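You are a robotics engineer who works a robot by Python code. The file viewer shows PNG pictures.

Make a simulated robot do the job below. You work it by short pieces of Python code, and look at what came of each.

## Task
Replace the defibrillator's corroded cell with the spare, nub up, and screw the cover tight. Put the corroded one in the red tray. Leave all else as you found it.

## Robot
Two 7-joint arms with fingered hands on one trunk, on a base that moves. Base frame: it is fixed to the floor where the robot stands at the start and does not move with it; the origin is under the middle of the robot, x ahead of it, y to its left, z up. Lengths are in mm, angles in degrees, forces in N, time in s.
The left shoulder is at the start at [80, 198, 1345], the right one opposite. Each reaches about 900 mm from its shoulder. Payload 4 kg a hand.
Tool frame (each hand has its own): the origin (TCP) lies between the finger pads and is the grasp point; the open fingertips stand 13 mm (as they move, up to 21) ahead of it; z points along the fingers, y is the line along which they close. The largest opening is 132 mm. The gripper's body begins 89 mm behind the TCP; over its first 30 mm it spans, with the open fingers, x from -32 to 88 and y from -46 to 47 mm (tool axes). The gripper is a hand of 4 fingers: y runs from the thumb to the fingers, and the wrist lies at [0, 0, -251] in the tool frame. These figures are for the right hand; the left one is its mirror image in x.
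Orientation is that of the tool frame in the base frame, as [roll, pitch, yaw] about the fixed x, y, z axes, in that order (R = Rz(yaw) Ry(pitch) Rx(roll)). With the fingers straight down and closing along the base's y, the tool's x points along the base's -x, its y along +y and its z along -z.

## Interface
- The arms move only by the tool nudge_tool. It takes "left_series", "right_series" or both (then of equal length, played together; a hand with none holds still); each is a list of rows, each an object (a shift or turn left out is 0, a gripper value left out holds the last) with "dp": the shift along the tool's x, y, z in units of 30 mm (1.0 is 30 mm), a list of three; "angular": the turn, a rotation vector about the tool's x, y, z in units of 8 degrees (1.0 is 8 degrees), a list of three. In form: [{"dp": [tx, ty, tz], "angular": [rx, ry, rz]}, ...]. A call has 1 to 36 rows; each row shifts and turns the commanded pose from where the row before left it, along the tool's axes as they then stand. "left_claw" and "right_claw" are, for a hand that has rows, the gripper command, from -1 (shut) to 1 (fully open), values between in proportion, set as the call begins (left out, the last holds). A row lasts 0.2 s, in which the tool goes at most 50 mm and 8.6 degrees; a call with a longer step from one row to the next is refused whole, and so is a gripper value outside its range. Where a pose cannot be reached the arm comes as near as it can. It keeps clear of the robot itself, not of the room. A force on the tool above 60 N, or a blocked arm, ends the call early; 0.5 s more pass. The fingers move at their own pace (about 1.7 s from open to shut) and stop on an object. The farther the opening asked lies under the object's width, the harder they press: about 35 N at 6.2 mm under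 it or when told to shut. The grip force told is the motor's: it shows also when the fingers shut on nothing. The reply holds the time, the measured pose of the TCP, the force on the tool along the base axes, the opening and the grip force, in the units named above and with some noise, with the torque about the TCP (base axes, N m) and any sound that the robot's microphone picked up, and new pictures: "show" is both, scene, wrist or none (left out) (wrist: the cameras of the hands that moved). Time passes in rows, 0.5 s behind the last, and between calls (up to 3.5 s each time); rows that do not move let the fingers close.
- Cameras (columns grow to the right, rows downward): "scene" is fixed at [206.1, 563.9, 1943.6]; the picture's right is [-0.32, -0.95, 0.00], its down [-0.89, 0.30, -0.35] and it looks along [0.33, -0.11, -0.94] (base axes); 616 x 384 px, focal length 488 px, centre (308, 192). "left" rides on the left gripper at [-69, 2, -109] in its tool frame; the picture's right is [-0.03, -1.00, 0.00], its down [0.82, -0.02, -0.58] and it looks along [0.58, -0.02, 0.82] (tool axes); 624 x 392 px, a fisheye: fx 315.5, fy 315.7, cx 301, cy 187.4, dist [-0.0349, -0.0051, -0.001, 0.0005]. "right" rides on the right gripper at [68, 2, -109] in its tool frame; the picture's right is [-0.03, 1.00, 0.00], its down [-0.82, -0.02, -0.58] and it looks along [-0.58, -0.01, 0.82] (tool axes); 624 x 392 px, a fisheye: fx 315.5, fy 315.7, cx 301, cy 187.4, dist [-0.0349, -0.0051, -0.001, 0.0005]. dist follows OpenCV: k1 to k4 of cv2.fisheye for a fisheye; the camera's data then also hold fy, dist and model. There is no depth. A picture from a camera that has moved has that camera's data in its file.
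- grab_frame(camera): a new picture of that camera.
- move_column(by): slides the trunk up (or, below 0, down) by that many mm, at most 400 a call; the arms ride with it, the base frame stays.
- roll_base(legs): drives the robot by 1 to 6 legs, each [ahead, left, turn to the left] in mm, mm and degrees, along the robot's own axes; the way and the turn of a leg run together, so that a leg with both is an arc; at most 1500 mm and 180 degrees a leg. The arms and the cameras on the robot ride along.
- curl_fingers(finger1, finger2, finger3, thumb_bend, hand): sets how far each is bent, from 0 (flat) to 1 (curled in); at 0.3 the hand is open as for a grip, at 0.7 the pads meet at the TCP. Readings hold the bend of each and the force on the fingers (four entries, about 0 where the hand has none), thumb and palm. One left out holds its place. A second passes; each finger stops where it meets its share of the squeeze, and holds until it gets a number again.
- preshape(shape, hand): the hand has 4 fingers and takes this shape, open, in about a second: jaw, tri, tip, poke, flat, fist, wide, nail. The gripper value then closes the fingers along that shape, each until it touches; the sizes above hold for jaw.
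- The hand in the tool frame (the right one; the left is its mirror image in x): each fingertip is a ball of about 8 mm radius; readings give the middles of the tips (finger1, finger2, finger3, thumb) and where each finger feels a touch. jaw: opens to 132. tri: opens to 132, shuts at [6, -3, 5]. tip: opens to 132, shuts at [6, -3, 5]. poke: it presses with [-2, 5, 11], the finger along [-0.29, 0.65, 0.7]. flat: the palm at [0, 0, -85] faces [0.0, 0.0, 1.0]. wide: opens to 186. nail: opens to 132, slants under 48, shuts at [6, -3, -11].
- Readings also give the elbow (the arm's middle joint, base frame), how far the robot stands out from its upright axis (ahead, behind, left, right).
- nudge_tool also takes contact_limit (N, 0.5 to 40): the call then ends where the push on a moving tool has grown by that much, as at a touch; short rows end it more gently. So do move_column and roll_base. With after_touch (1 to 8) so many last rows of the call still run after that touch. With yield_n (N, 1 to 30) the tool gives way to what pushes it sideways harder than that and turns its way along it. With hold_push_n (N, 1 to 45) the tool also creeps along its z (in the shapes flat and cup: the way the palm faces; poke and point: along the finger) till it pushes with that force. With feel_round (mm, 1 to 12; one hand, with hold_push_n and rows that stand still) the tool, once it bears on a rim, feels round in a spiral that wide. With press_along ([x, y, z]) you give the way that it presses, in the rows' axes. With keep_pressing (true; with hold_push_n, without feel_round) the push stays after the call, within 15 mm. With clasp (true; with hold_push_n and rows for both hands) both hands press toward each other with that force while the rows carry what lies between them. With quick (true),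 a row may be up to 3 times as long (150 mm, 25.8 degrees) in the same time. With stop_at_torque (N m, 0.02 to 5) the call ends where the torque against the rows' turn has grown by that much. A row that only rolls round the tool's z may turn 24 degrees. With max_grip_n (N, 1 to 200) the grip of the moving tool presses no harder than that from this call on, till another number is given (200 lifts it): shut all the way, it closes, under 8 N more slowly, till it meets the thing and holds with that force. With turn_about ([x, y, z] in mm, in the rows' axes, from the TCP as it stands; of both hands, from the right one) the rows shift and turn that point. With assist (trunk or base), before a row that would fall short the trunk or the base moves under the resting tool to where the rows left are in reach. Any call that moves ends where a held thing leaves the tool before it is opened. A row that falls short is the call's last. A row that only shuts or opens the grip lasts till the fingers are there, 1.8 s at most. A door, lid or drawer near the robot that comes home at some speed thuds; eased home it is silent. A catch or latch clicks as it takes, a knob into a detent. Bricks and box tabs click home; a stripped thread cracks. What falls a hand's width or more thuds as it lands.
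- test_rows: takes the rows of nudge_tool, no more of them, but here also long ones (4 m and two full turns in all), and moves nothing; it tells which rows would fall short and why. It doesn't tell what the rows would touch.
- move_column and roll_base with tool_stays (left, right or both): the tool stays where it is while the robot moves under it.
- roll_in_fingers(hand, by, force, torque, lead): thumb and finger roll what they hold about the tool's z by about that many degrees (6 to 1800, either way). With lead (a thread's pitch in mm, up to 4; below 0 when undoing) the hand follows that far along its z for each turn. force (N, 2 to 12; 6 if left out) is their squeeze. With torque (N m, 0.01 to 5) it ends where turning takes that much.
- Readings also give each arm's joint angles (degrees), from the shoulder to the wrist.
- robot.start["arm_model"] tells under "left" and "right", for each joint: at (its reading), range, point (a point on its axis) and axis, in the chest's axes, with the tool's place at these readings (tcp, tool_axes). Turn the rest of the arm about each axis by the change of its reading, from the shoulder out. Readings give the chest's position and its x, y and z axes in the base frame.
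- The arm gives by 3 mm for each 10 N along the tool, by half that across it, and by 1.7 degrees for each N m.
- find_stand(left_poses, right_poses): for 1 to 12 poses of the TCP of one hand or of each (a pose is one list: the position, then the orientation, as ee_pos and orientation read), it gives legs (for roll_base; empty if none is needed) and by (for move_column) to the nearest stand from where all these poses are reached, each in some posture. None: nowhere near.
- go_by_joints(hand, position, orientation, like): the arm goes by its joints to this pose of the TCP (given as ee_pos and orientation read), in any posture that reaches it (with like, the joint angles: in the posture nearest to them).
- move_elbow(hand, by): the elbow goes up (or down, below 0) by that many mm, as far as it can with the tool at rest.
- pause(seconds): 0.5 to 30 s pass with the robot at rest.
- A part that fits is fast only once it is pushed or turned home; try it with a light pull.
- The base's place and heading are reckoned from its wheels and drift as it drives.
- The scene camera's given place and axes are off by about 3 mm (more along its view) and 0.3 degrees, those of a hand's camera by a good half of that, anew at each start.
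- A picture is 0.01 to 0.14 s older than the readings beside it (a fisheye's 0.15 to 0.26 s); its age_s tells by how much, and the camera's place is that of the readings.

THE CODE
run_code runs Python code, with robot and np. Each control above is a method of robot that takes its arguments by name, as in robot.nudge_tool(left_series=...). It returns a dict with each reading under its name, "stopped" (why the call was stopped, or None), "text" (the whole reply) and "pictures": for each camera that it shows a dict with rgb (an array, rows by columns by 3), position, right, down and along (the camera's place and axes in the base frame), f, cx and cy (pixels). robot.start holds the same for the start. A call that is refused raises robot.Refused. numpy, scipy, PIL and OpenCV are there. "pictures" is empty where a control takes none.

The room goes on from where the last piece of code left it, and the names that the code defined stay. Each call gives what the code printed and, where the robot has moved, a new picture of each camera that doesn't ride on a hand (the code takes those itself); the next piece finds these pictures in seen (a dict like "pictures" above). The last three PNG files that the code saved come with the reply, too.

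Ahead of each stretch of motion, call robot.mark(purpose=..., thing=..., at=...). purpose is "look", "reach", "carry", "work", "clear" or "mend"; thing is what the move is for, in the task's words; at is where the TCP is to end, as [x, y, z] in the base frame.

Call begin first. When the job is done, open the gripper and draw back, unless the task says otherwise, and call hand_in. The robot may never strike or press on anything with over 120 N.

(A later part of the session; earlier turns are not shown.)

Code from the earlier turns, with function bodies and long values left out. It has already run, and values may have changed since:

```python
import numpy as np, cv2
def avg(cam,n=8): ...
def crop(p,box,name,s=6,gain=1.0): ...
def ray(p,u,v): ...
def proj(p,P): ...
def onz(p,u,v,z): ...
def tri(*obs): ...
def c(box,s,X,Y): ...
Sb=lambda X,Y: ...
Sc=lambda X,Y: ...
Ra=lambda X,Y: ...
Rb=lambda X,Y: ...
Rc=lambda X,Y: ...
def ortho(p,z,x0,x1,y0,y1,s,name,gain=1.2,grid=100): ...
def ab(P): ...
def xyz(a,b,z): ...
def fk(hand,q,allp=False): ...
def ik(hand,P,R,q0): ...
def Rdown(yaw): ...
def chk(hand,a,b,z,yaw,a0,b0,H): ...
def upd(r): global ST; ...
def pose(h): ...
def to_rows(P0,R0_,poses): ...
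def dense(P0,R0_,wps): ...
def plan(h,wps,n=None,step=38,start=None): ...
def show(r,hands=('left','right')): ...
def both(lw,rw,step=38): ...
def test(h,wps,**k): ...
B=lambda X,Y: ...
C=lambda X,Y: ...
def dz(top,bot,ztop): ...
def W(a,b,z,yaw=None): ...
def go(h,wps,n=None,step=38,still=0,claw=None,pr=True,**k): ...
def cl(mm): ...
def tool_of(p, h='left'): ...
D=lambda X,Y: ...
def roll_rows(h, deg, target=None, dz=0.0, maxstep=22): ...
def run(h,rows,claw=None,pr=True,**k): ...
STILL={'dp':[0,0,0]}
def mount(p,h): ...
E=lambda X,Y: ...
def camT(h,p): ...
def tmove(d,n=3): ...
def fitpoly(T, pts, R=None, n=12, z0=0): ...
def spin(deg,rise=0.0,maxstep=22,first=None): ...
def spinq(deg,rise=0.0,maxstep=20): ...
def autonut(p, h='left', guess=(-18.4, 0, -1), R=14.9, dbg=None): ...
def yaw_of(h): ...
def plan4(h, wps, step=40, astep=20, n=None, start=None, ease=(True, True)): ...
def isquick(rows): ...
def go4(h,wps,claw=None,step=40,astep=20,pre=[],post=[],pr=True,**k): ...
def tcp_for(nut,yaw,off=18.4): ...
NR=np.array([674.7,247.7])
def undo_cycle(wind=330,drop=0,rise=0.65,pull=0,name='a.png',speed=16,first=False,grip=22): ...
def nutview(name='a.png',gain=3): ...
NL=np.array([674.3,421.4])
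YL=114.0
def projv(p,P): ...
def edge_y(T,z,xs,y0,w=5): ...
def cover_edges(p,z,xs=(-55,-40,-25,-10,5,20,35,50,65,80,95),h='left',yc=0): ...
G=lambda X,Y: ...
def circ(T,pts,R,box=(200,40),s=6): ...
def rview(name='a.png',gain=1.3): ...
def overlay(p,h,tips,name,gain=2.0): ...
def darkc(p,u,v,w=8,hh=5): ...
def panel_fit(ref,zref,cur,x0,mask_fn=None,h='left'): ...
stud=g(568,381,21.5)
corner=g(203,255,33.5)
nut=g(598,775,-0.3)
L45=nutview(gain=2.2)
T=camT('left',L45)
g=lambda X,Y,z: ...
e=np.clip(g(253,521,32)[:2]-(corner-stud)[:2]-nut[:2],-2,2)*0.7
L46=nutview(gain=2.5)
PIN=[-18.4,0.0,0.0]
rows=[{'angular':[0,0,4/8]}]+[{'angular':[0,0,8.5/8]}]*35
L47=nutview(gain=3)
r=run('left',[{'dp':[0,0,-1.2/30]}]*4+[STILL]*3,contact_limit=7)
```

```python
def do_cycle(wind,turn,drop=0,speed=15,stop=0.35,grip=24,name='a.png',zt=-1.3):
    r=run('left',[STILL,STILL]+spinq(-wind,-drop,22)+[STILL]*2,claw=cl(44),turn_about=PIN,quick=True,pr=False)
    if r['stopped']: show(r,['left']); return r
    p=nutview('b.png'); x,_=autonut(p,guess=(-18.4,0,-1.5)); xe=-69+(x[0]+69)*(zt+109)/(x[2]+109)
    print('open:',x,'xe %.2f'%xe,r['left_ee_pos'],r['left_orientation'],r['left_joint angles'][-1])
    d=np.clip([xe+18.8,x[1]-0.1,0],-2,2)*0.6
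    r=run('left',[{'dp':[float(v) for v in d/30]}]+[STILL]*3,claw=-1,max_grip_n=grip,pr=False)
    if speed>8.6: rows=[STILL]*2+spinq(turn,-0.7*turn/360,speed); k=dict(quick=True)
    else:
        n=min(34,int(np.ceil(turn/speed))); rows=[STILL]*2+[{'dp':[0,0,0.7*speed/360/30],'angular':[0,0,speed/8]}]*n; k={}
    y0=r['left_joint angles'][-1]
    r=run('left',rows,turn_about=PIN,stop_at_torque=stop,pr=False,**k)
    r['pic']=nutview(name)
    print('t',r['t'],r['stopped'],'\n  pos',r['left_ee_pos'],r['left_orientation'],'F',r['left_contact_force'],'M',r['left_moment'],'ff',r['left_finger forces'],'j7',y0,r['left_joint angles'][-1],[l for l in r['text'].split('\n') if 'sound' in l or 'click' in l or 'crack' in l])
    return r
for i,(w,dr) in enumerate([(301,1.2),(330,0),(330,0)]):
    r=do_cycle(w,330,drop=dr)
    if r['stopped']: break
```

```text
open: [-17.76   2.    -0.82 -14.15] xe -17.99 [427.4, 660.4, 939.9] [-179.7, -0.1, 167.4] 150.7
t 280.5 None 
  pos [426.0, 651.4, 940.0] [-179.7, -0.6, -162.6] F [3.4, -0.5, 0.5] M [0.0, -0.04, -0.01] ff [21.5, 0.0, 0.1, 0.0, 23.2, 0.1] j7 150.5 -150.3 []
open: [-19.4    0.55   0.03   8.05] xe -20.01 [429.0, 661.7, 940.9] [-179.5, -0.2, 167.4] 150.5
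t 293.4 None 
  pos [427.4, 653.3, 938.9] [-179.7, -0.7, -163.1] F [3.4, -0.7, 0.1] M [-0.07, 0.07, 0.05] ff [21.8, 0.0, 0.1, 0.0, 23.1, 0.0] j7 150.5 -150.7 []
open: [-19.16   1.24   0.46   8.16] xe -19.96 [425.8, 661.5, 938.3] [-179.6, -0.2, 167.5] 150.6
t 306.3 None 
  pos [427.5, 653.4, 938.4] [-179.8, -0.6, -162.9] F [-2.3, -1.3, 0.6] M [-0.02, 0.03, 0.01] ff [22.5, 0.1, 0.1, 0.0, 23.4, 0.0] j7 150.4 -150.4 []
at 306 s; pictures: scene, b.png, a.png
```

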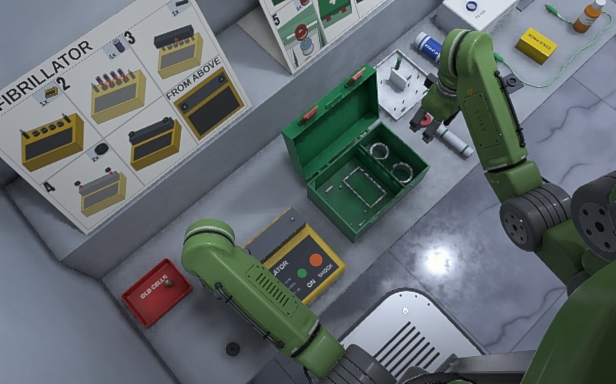

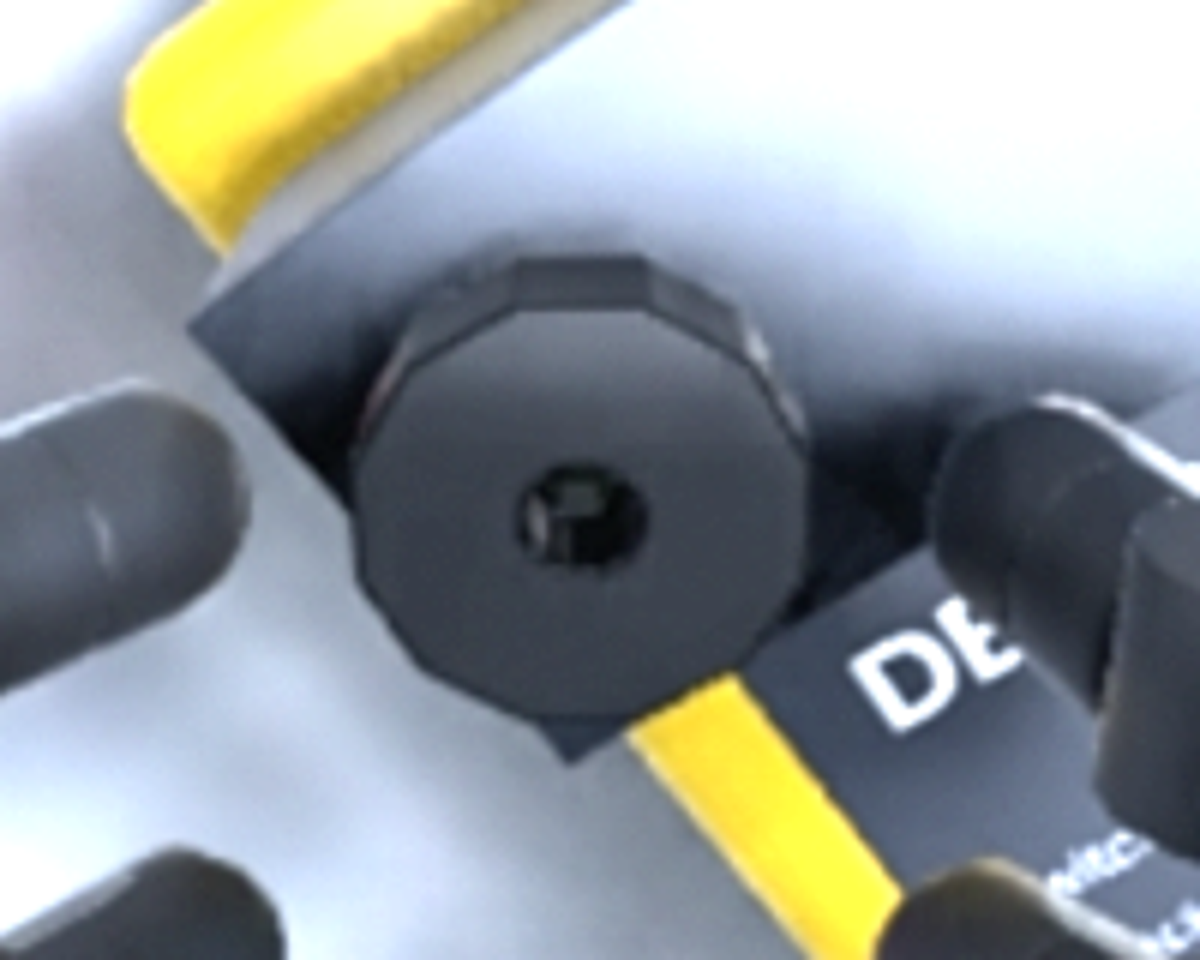

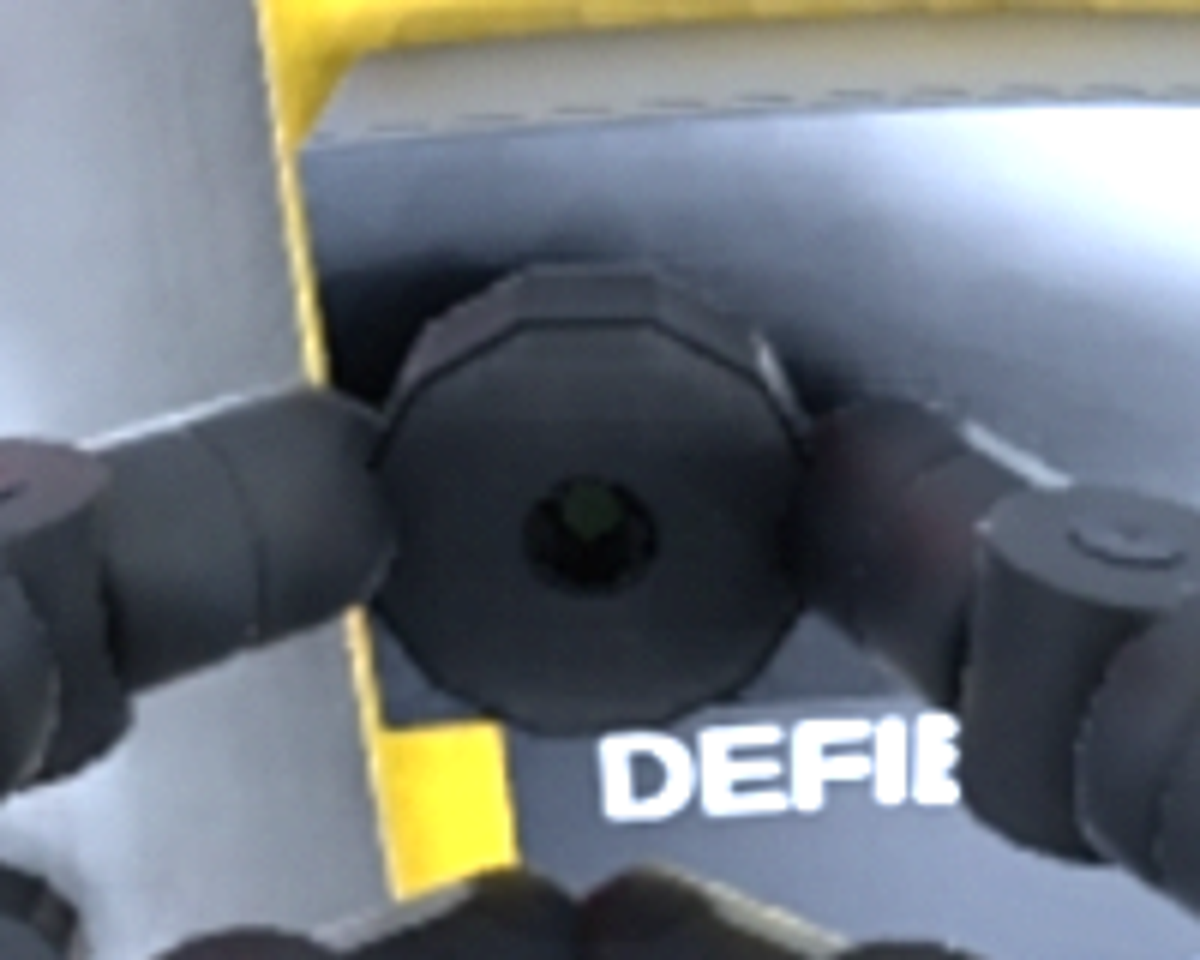

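```python
r=do_cycle(330,285,drop=2.2,speed=8.4,stop=0.25,grip=28)
```

```text
open: [-17.18   0.35   1.19   9.57] xe -18.35 [429.4, 662.1, 938.7] [-179.5, 0.0, 167.7] 150.9
t 321.4 stopped in row 30 (left hand): the torque grew by the amount asked; the commanded pose is now the measured one 
  pos [453.5, 642.8, 937.6] [179.3, -0.4, -62.0] F [1.3, -0.8, -0.4] M [-0.03, -0.05, 0.15] ff [26.6, 0.1, 0.0, 0.0, 27.6, 0.0] j7 150.7 -49.8 []
at 321 s; pictures: scene, b.png, a.png
```

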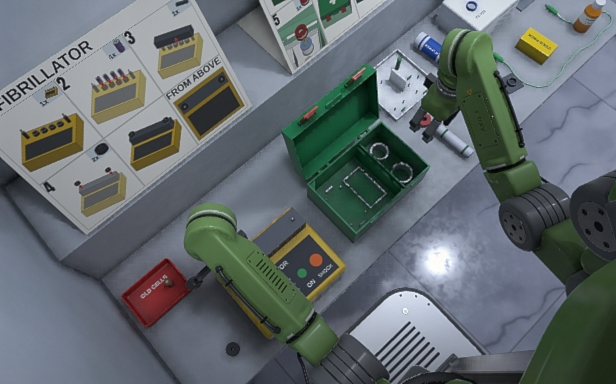

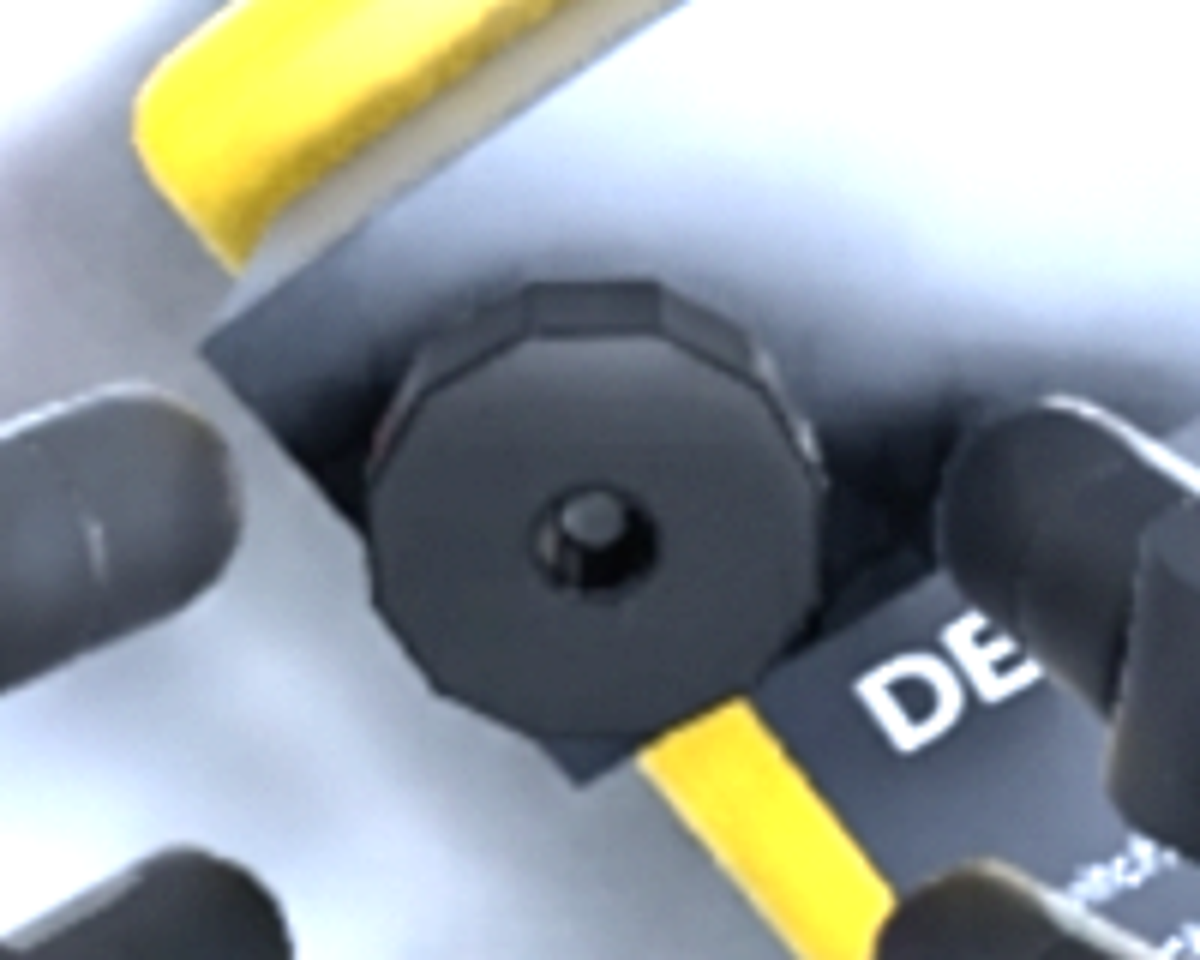

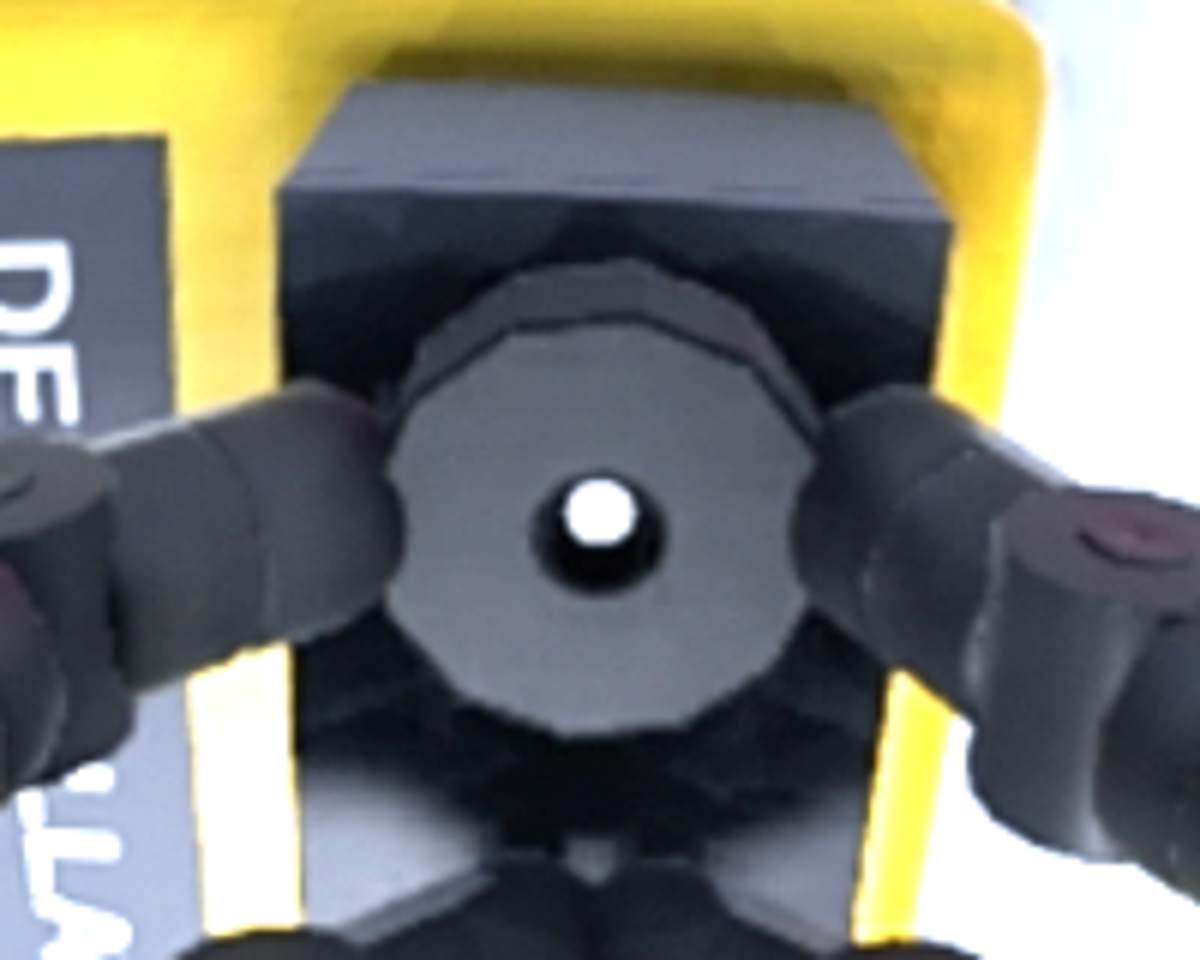

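```python
LA=r['pic']
r=run('left',[{'angular':[0,0,1.5/8]}]*12+[STILL]*2,turn_about=PIN,stop_at_torque=0.25); print(r.get('left_touch'),r.get('left_mean force'))
LB=nutview('a.png')
for p in(LA,LB): print(autonut(p,guess=(-18.4,0,0.5)))
```

```text
t 326.7 stopped: stopped in row 14 (left hand): the torque grew by the amount asked; the commanded pose is now the measured one
left pos [447.7, 641.5, 937.4] ab [669.21 405.11 937.4 ] ori [179.4, -0.3, -78.7] F [1.5, 1.4, 1.0] M [-0.02, -0.03, 0.37] open 16.3 grip 27.8 
   tips [[-18.6, 19.8, 5.5], [17.8, 4.2, 4.8], [18.4, -5.0, 5.6], [-19.8, -19.8, 4.2]] ff [28.0, 0.1, 0.1, 0.1, 29.9, 0.1] q [3.6, -28.0, 87.7, 46.9, 128.7, 136.5, -67.4]
left joints allow a turn about the tool's z of: [100.0, -260.0] | stopped in row 14 (left hand): the torque grew by the amount asked; the commanded pose is now the measured one
[[-18.5, 14.1, 5.3], None, None, [-17.5, -14.8, 4.5]] [0.64, 0.14, 0.46]
(array([-17.95,   0.01,   1.31,   4.54]), np.float64(-5.9))
(array([-17.81,  -0.22,   1.97,   4.  ]), np.float64(-5.83))
at 327 s; pictures: scene, a.png
```

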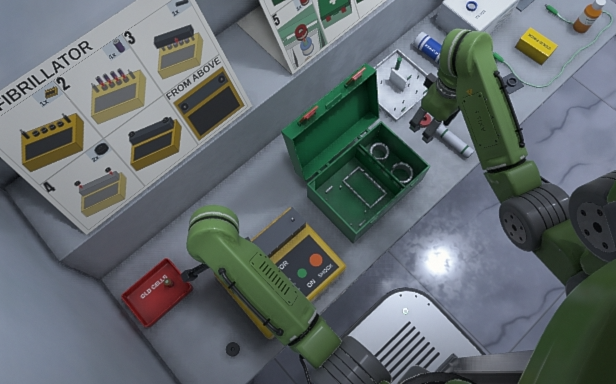

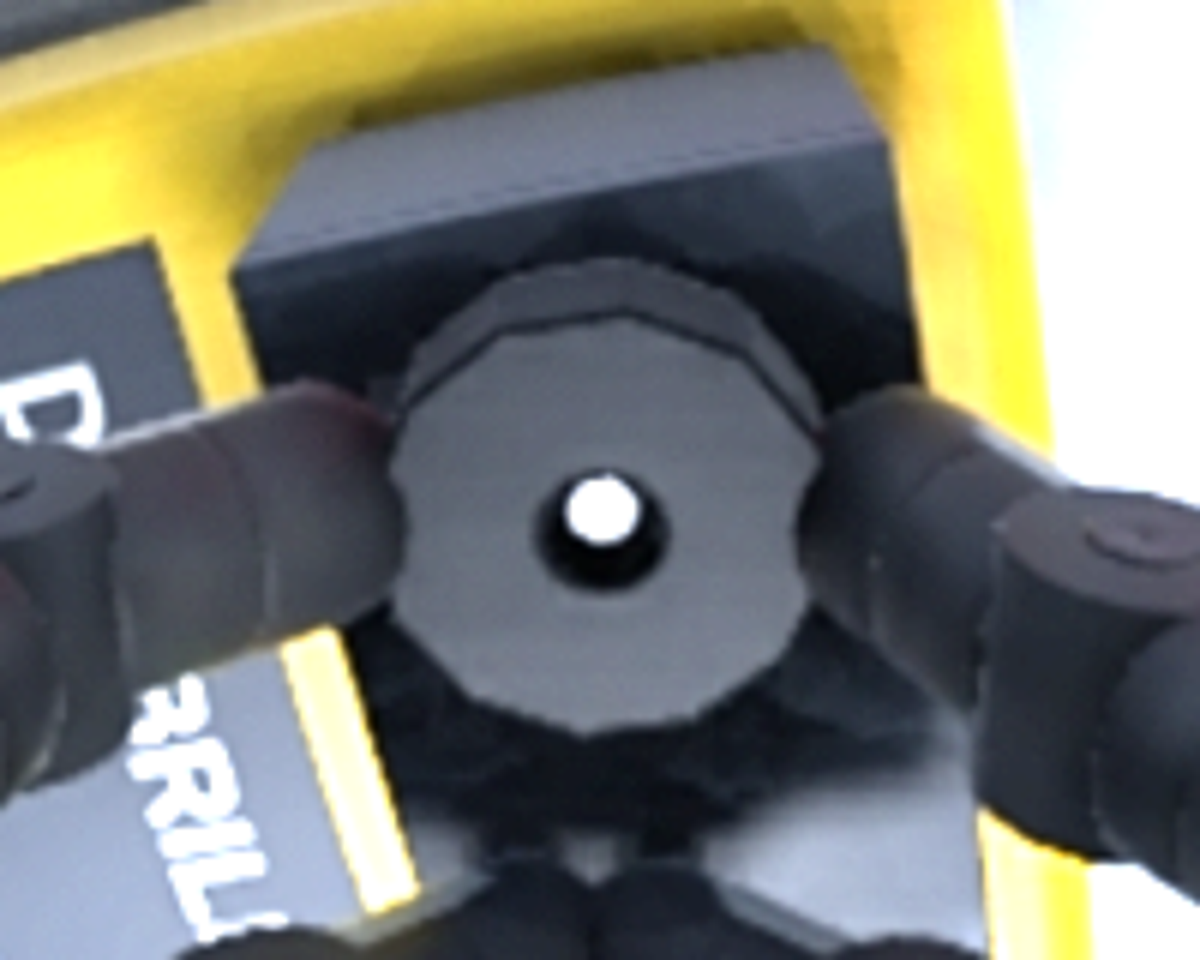

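```python
r=run('left',[STILL]+[{'angular':[0,0,1.3/8]}]*9+[STILL]*2,turn_about=PIN,stop_at_torque=0.17,claw=-1,max_grip_n=33); print(r.get('left_touch'),r.get('left_mean force')); print([l for l in r['text'].split('\n') if not l.startswith(('left_','right_'))])
LC=nutview('a.png')
```

```text
t 329.6 stopped: None
left pos [443.9, 642.9, 936.9] ab [666.3  407.93 936.9 ] ori [179.5, -0.1, -90.5] F [0.8, 8.0, -0.3] M [0.06, -0.05, 0.31] open 16.2 grip 33.3 
   tips [[-18.4, 17.3, 3.6], [17.8, 4.2, 4.8], [18.4, -5.0, 5.6], [-19.6, -18.5, 4.2]] ff [29.2, 0.0, 0.0, 0.0, 33.9, 0.0] q [3.8, -29.2, 89.1, 46.7, 128.5, 136.2, -79.4]
left joints allow a turn about the tool's z of: [90.0, -270.0]
[[-18.1, 13.7, 3.7], None, None, [-17.9, -14.4, 4.8]] [0.67, 7.82, 0.6]
['t: 329.6', "left joints allow a turn about the tool's z of: [90.0, -270.0]", 'trunk travel left (down, up): [-749.0, 91.0]', 'robot x, y, heading: [113.8, 253.5, 23.9]', 'stands out: [532.0, 275.0, 316.0, 370.0]', 'chest position: [112.7, 253.0, 1336.2]', 'chest axes: [[0.9151, 0.4033, -0.0021], [-0.4033, 0.9151, -0.0011], [0.0015, 0.0018, 1.0]]']
at 330 s; pictures: scene, a.png
```

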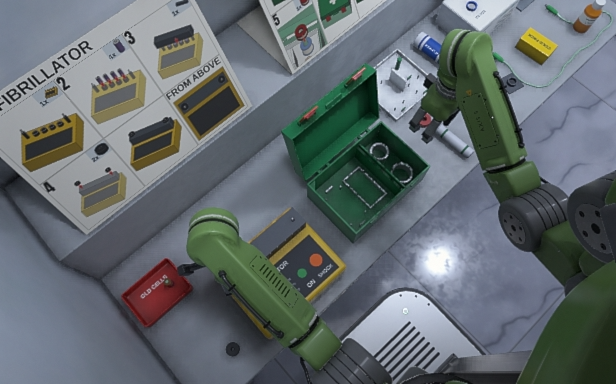

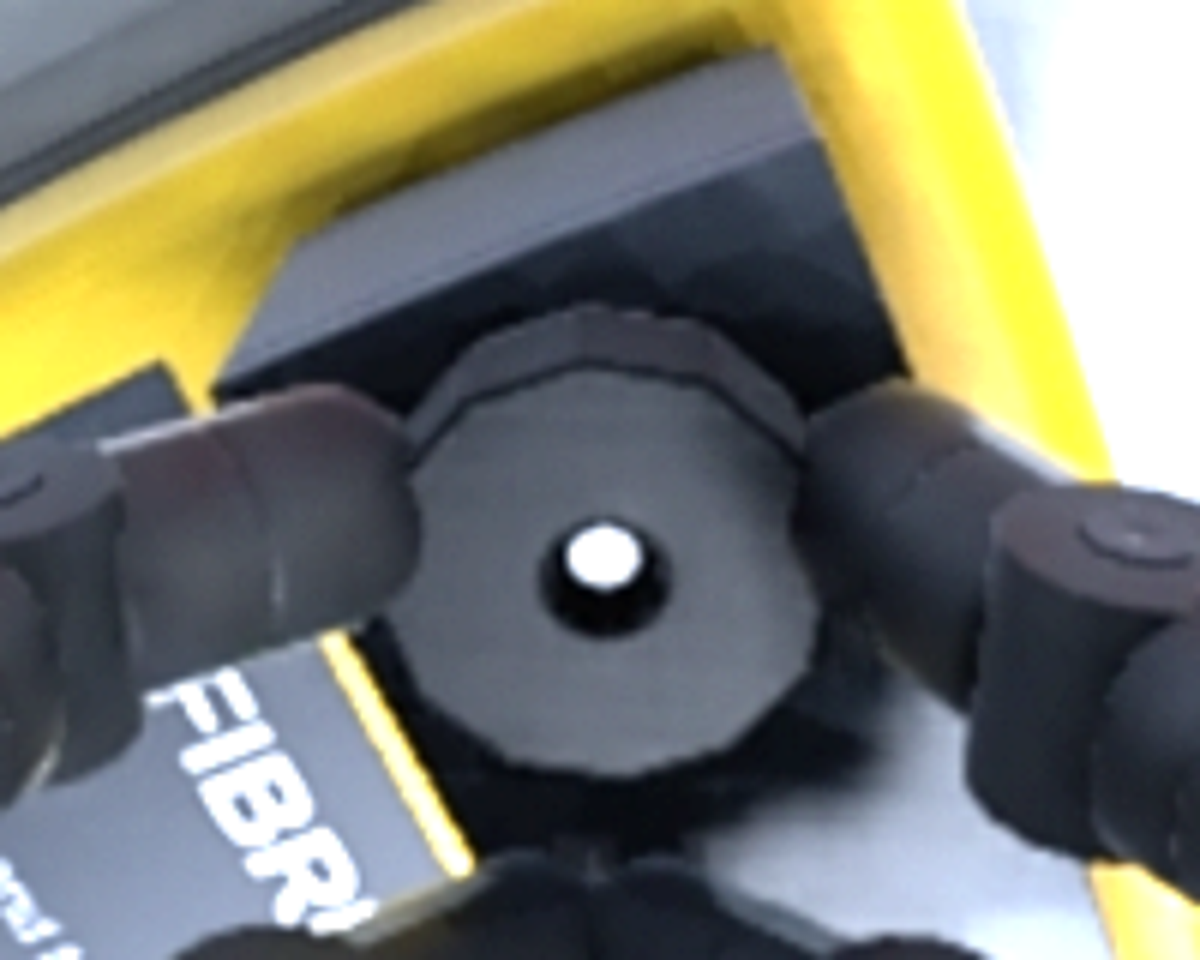

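```python
robot.mark(purpose='clear',thing="cover's left thumb nut",at=list(xyz(665,412,962)))
r=run('left',[STILL],claw=cl(46),max_grip_n=22,pr=False); print(r['left_contact_force'],r['left_fingertips'])
LD=nutview('b.png')
robot.mark(purpose='reach',thing="cover's right thumb nut",at=list(xyz(563.7,538.3,836)))
r=go4('left',[(666,409,958,-89),(640,455,965,10),(580,520,930,100),(564,538,880,YL),(563.7,538.3,854,YL)],step=36,astep=20,post=[STILL]*3)
if r: L48=nutview(gain=2.5); print(autonut(L48,guess=(-19,0,16)))
S4=avg('scene',6); crop(S4,(200,190,360,350),'c.png',8,1.3)
```

```text
[0.2, -0.6, -0.5] [[-17.8, 30.4, 4.8], [18.8, 31.3, 5.4], [17.9, -29.9, 5.2], [-18.3, -32.8, 5.2]]
t 335.7 stopped: None
left pos [299.1, 719.4, 853.4] ab [564.91 536.54 853.4 ] ori [-179.9, 0.6, 113.5] F [-0.4, 0.9, 0.3] M [0.01, -0.01, -0.04] open 46.2 grip 0.1 
   tips [[-17.8, 30.4, 4.8], [18.8, 31.3, 5.4], [18.3, -31.0, 5.6], [-18.3, -30.8, 4.8]] ff [0.0, 0.0, 0.0, 0.0, 0.1, 0.0] q [29.4, -23.7, 42.8, 90.0, 125.9, 140.8, 95.9]
left joints allow a turn about the tool's z of: [140.0, -80.0]
(array([-19.03,   0.15,  12.15,  13.9 ]), np.float64(-5.55))
at 336 s; pictures: scene, b.png, a.png, c.png
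```

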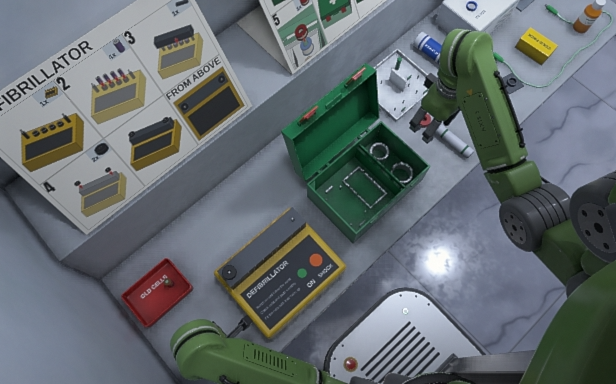

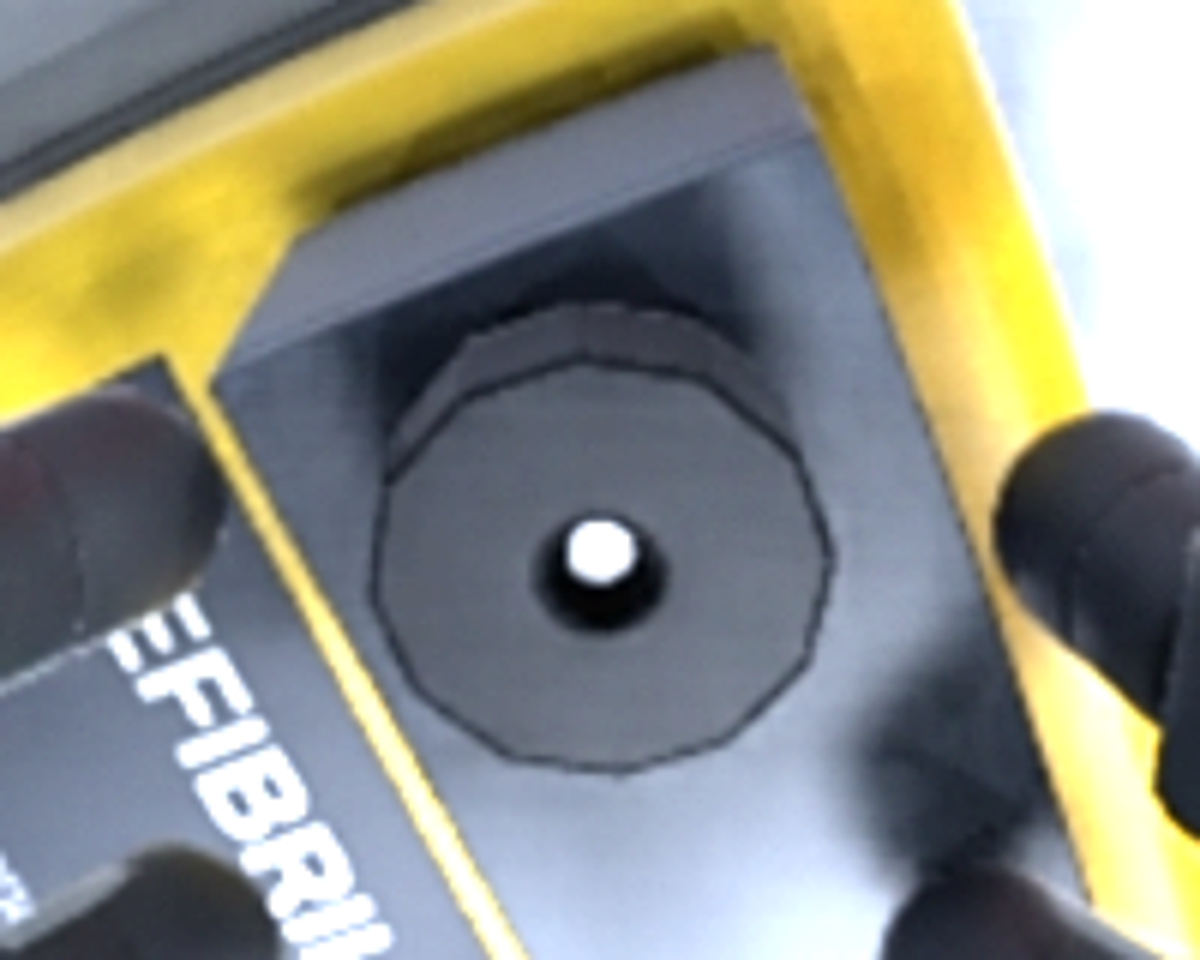

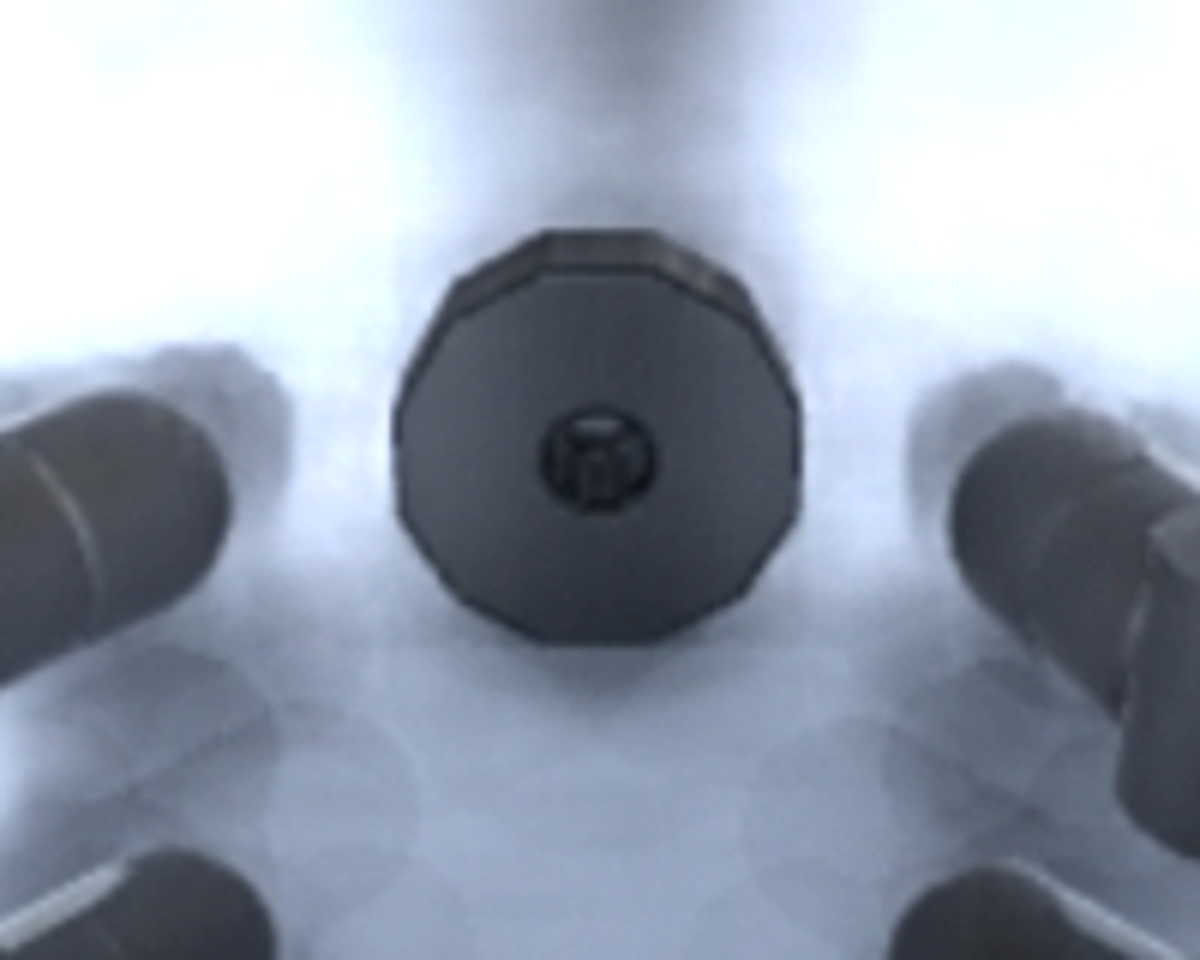

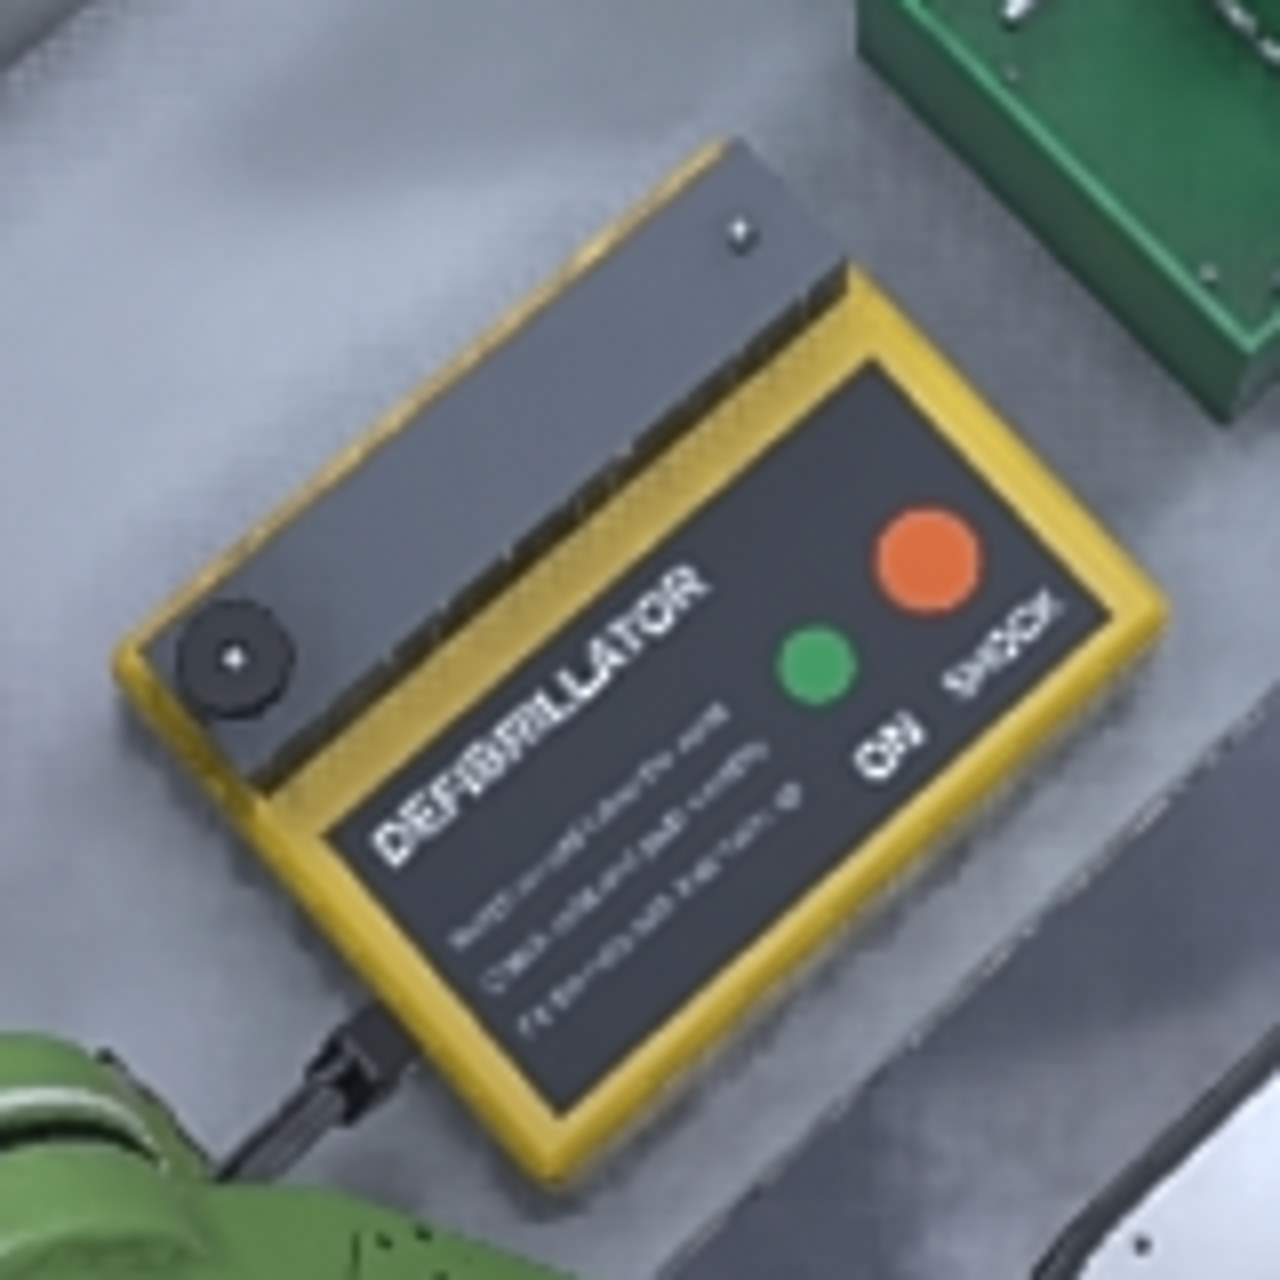

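```python
r=run('left',tmove([0.3,0.1,17.0],3),claw=cl(42),pr=False)
r=run('left',[STILL]*8,claw=-1,max_grip_n=22); print(r.get('left_touch'),r.get('left_mean force'))
L49=nutview('b.png',gain=2.5); print(autonut(L49,guess=(-18.4,0,-2)))
ff=r['left_finger forces']
if ff[0]>12 and ff[4]>12:
    robot.mark(purpose='carry',thing="cover's right thumb nut",at=list(xyz(*tcp_for(NR,144),938)))
    t=tcp_for(NR,144,18.6+19)
    r=go4('left',[(568,535,885,115),(595,490,945,121),(622,380,958,135),(t[0],t[1],954,144)],step=36,astep=8.2,post=[STILL]*3)
    L50=nutview(gain=2.5); print(autonut(L50,guess=(-18.4,0,-1))); crop(L50,(200,0,400,160),'a.png',6,2.2)
```

```text
t 339.1 stopped: None
left pos [300.1, 719.1, 837.3] ab [565.7  535.86 837.3 ] ori [-179.9, 0.6, 113.5] F [0.1, 0.1, 0.3] M [0.01, 0.04, -0.01] open 15.9 grip 22.0 
   tips [[-17.9, 20.1, 5.0], [18.2, 5.3, 4.9], [17.8, -4.2, 3.9], [-18.0, -17.6, 4.0]] ff [19.4, 0.1, 0.0, 0.0, 19.3, 0.0] q [29.4, -22.4, 39.2, 90.1, 129.0, 136.6, 99.0]
left joints allow a turn about the tool's z of: [280.0, -80.0]
[[-19.1, 15.8, 4.1], None, None, [-17.6, -14.0, 4.7]] [-0.18, 0.04, 0.39]
(array([-15.96,   1.66,  -0.94, -13.51]), np.float64(-3.95))
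t 342.2 stopped: None
left pos [484.6, 519.9, 952.9] ab [653.68 278.99 952.9 ] ori [-179.9, 0.1, 143.8] F [0.3, 0.0, -0.1] M [-0.02, 0.05, -0.01] open 15.9 grip 22.2 
   tips [[-17.9, 20.1, 5.0], [18.2, 5.3, 4.9], [17.8, -4.2, 3.9], [-18.0, -17.6, 4.0]] ff [19.2, 0.0, 0.0, 0.0, 19.3, 0.0] q [-15.2, -17.6, 64.2, 71.9, 104.8, 165.1, 150.0]
left joints allow a turn about the tool's z of: [340.0, -20.0]
(array([-16.79,   0.72,  -2.48,  18.23]), np.float64(-3.27))
at 342 s; pictures: scene, b.png, a.png
```

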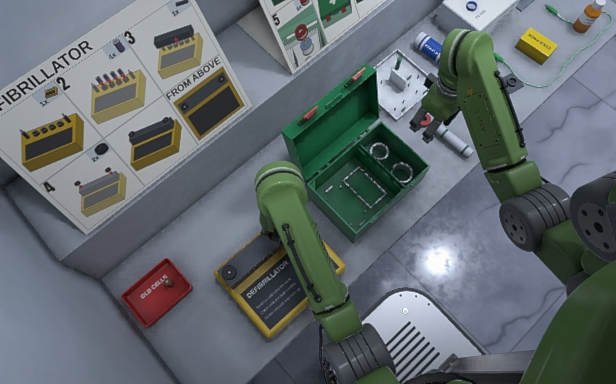

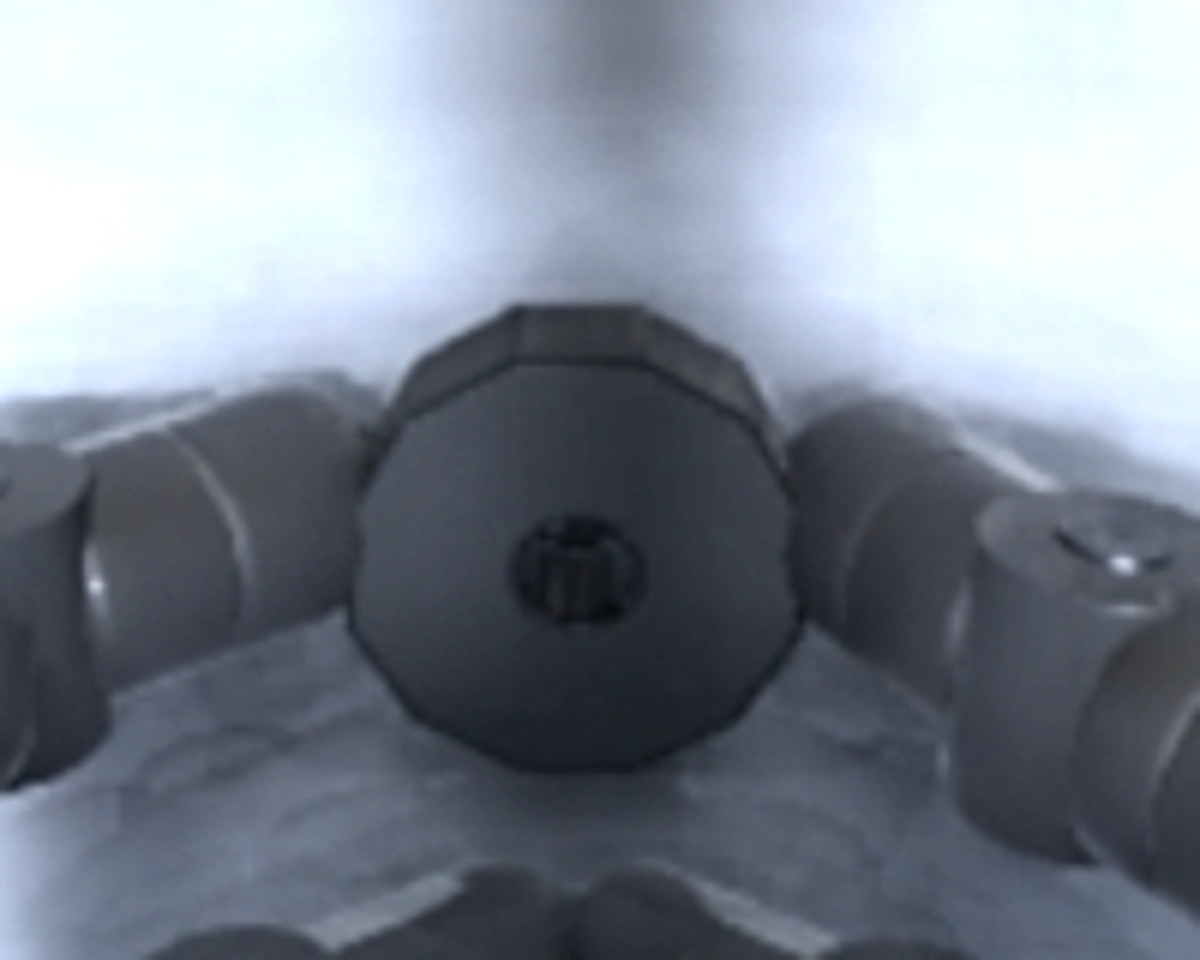

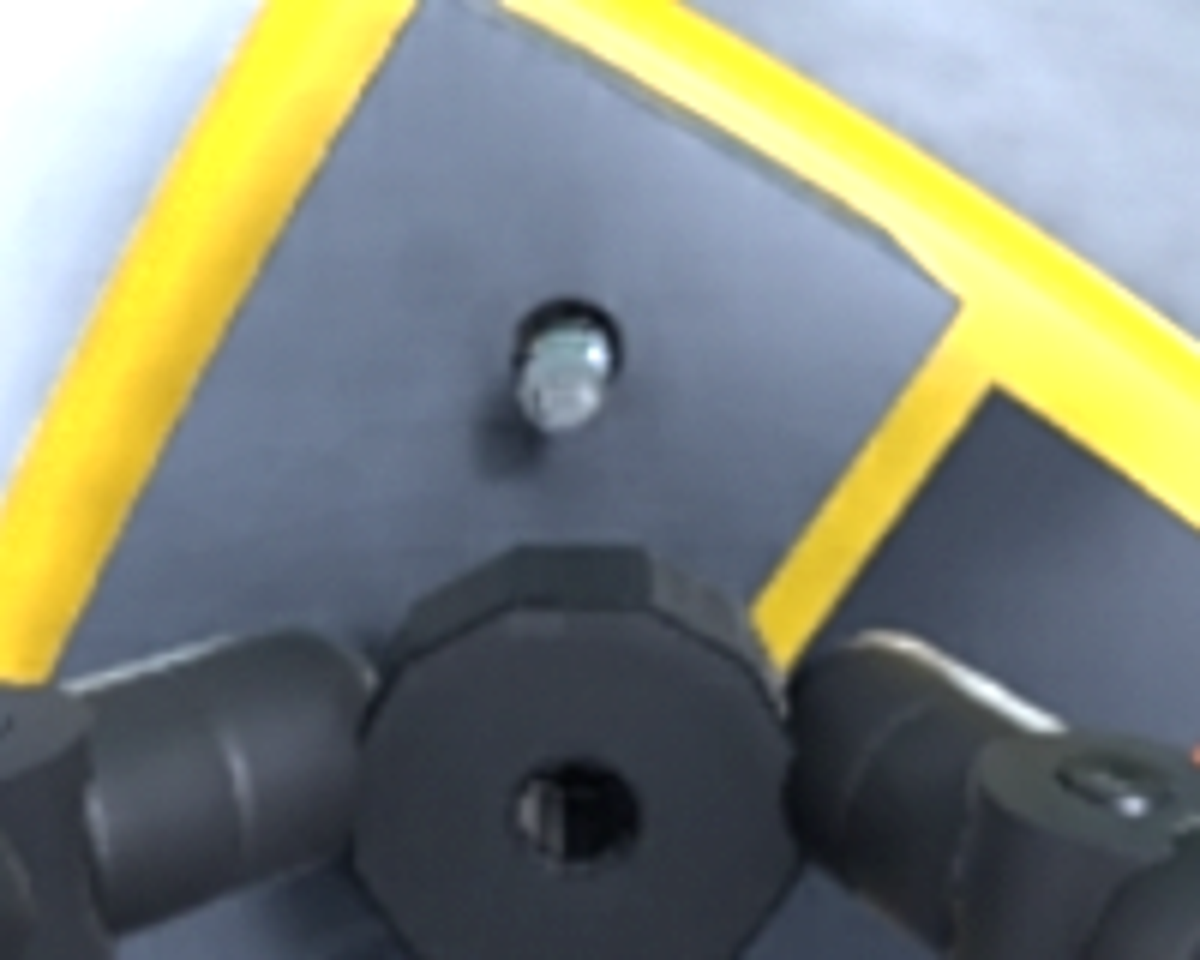

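```python
T=camT('left',L50); g=lambda X,Y,z:onz(T,*c((200,0),6,X,Y),z)
stud=g(561,398,20.3); corner=g(962,303,32.3); hole=g(569,352,32.3); nut=g(577,812,-1.5)
print('stud',stud,'hole',hole,'corner',corner,'corner-stud',(corner-stud)[:2],np.linalg.norm((corner-hole)[:2]),'nut',nut)
d=stud-nut
r=run('left',tmove([d[0],d[1],1.5],3)+[STILL]*3)
L51=nutview(gain=2.2); crop(L51,(200,0,400,160),'a.png',6,2.2)
```

```text
stud [-38.74   3.11  20.3 ] hole [-39.61   2.8   32.3 ] corner [-44.98 -26.47  32.3 ] corner-stud [ -6.24 -29.59] 29.760597888389455 nut [-17.05   1.33  -1.5 ]
t 343.5 stopped: None
left pos [501.4, 510.8, 949.8] ab [665.35 263.86 949.8 ] ori [-179.9, 0.1, 143.8] F [0.5, 0.7, -0.5] M [0.01, 0.01, 0.03] open 15.9 grip 21.6 
   tips [[-17.9, 20.1, 5.0], [18.2, 5.3, 4.9], [17.8, -4.2, 3.9], [-18.0, -17.6, 4.0]] ff [19.1, 0.1, 0.1, 0.0, 19.2, 0.0] q [-17.1, -12.2, 59.5, 71.0, 105.4, 164.4, 152.5]
left joints allow a turn about the tool's z of: [350.0, -10.0]
at 344 s; pictures: scene, a.png
```

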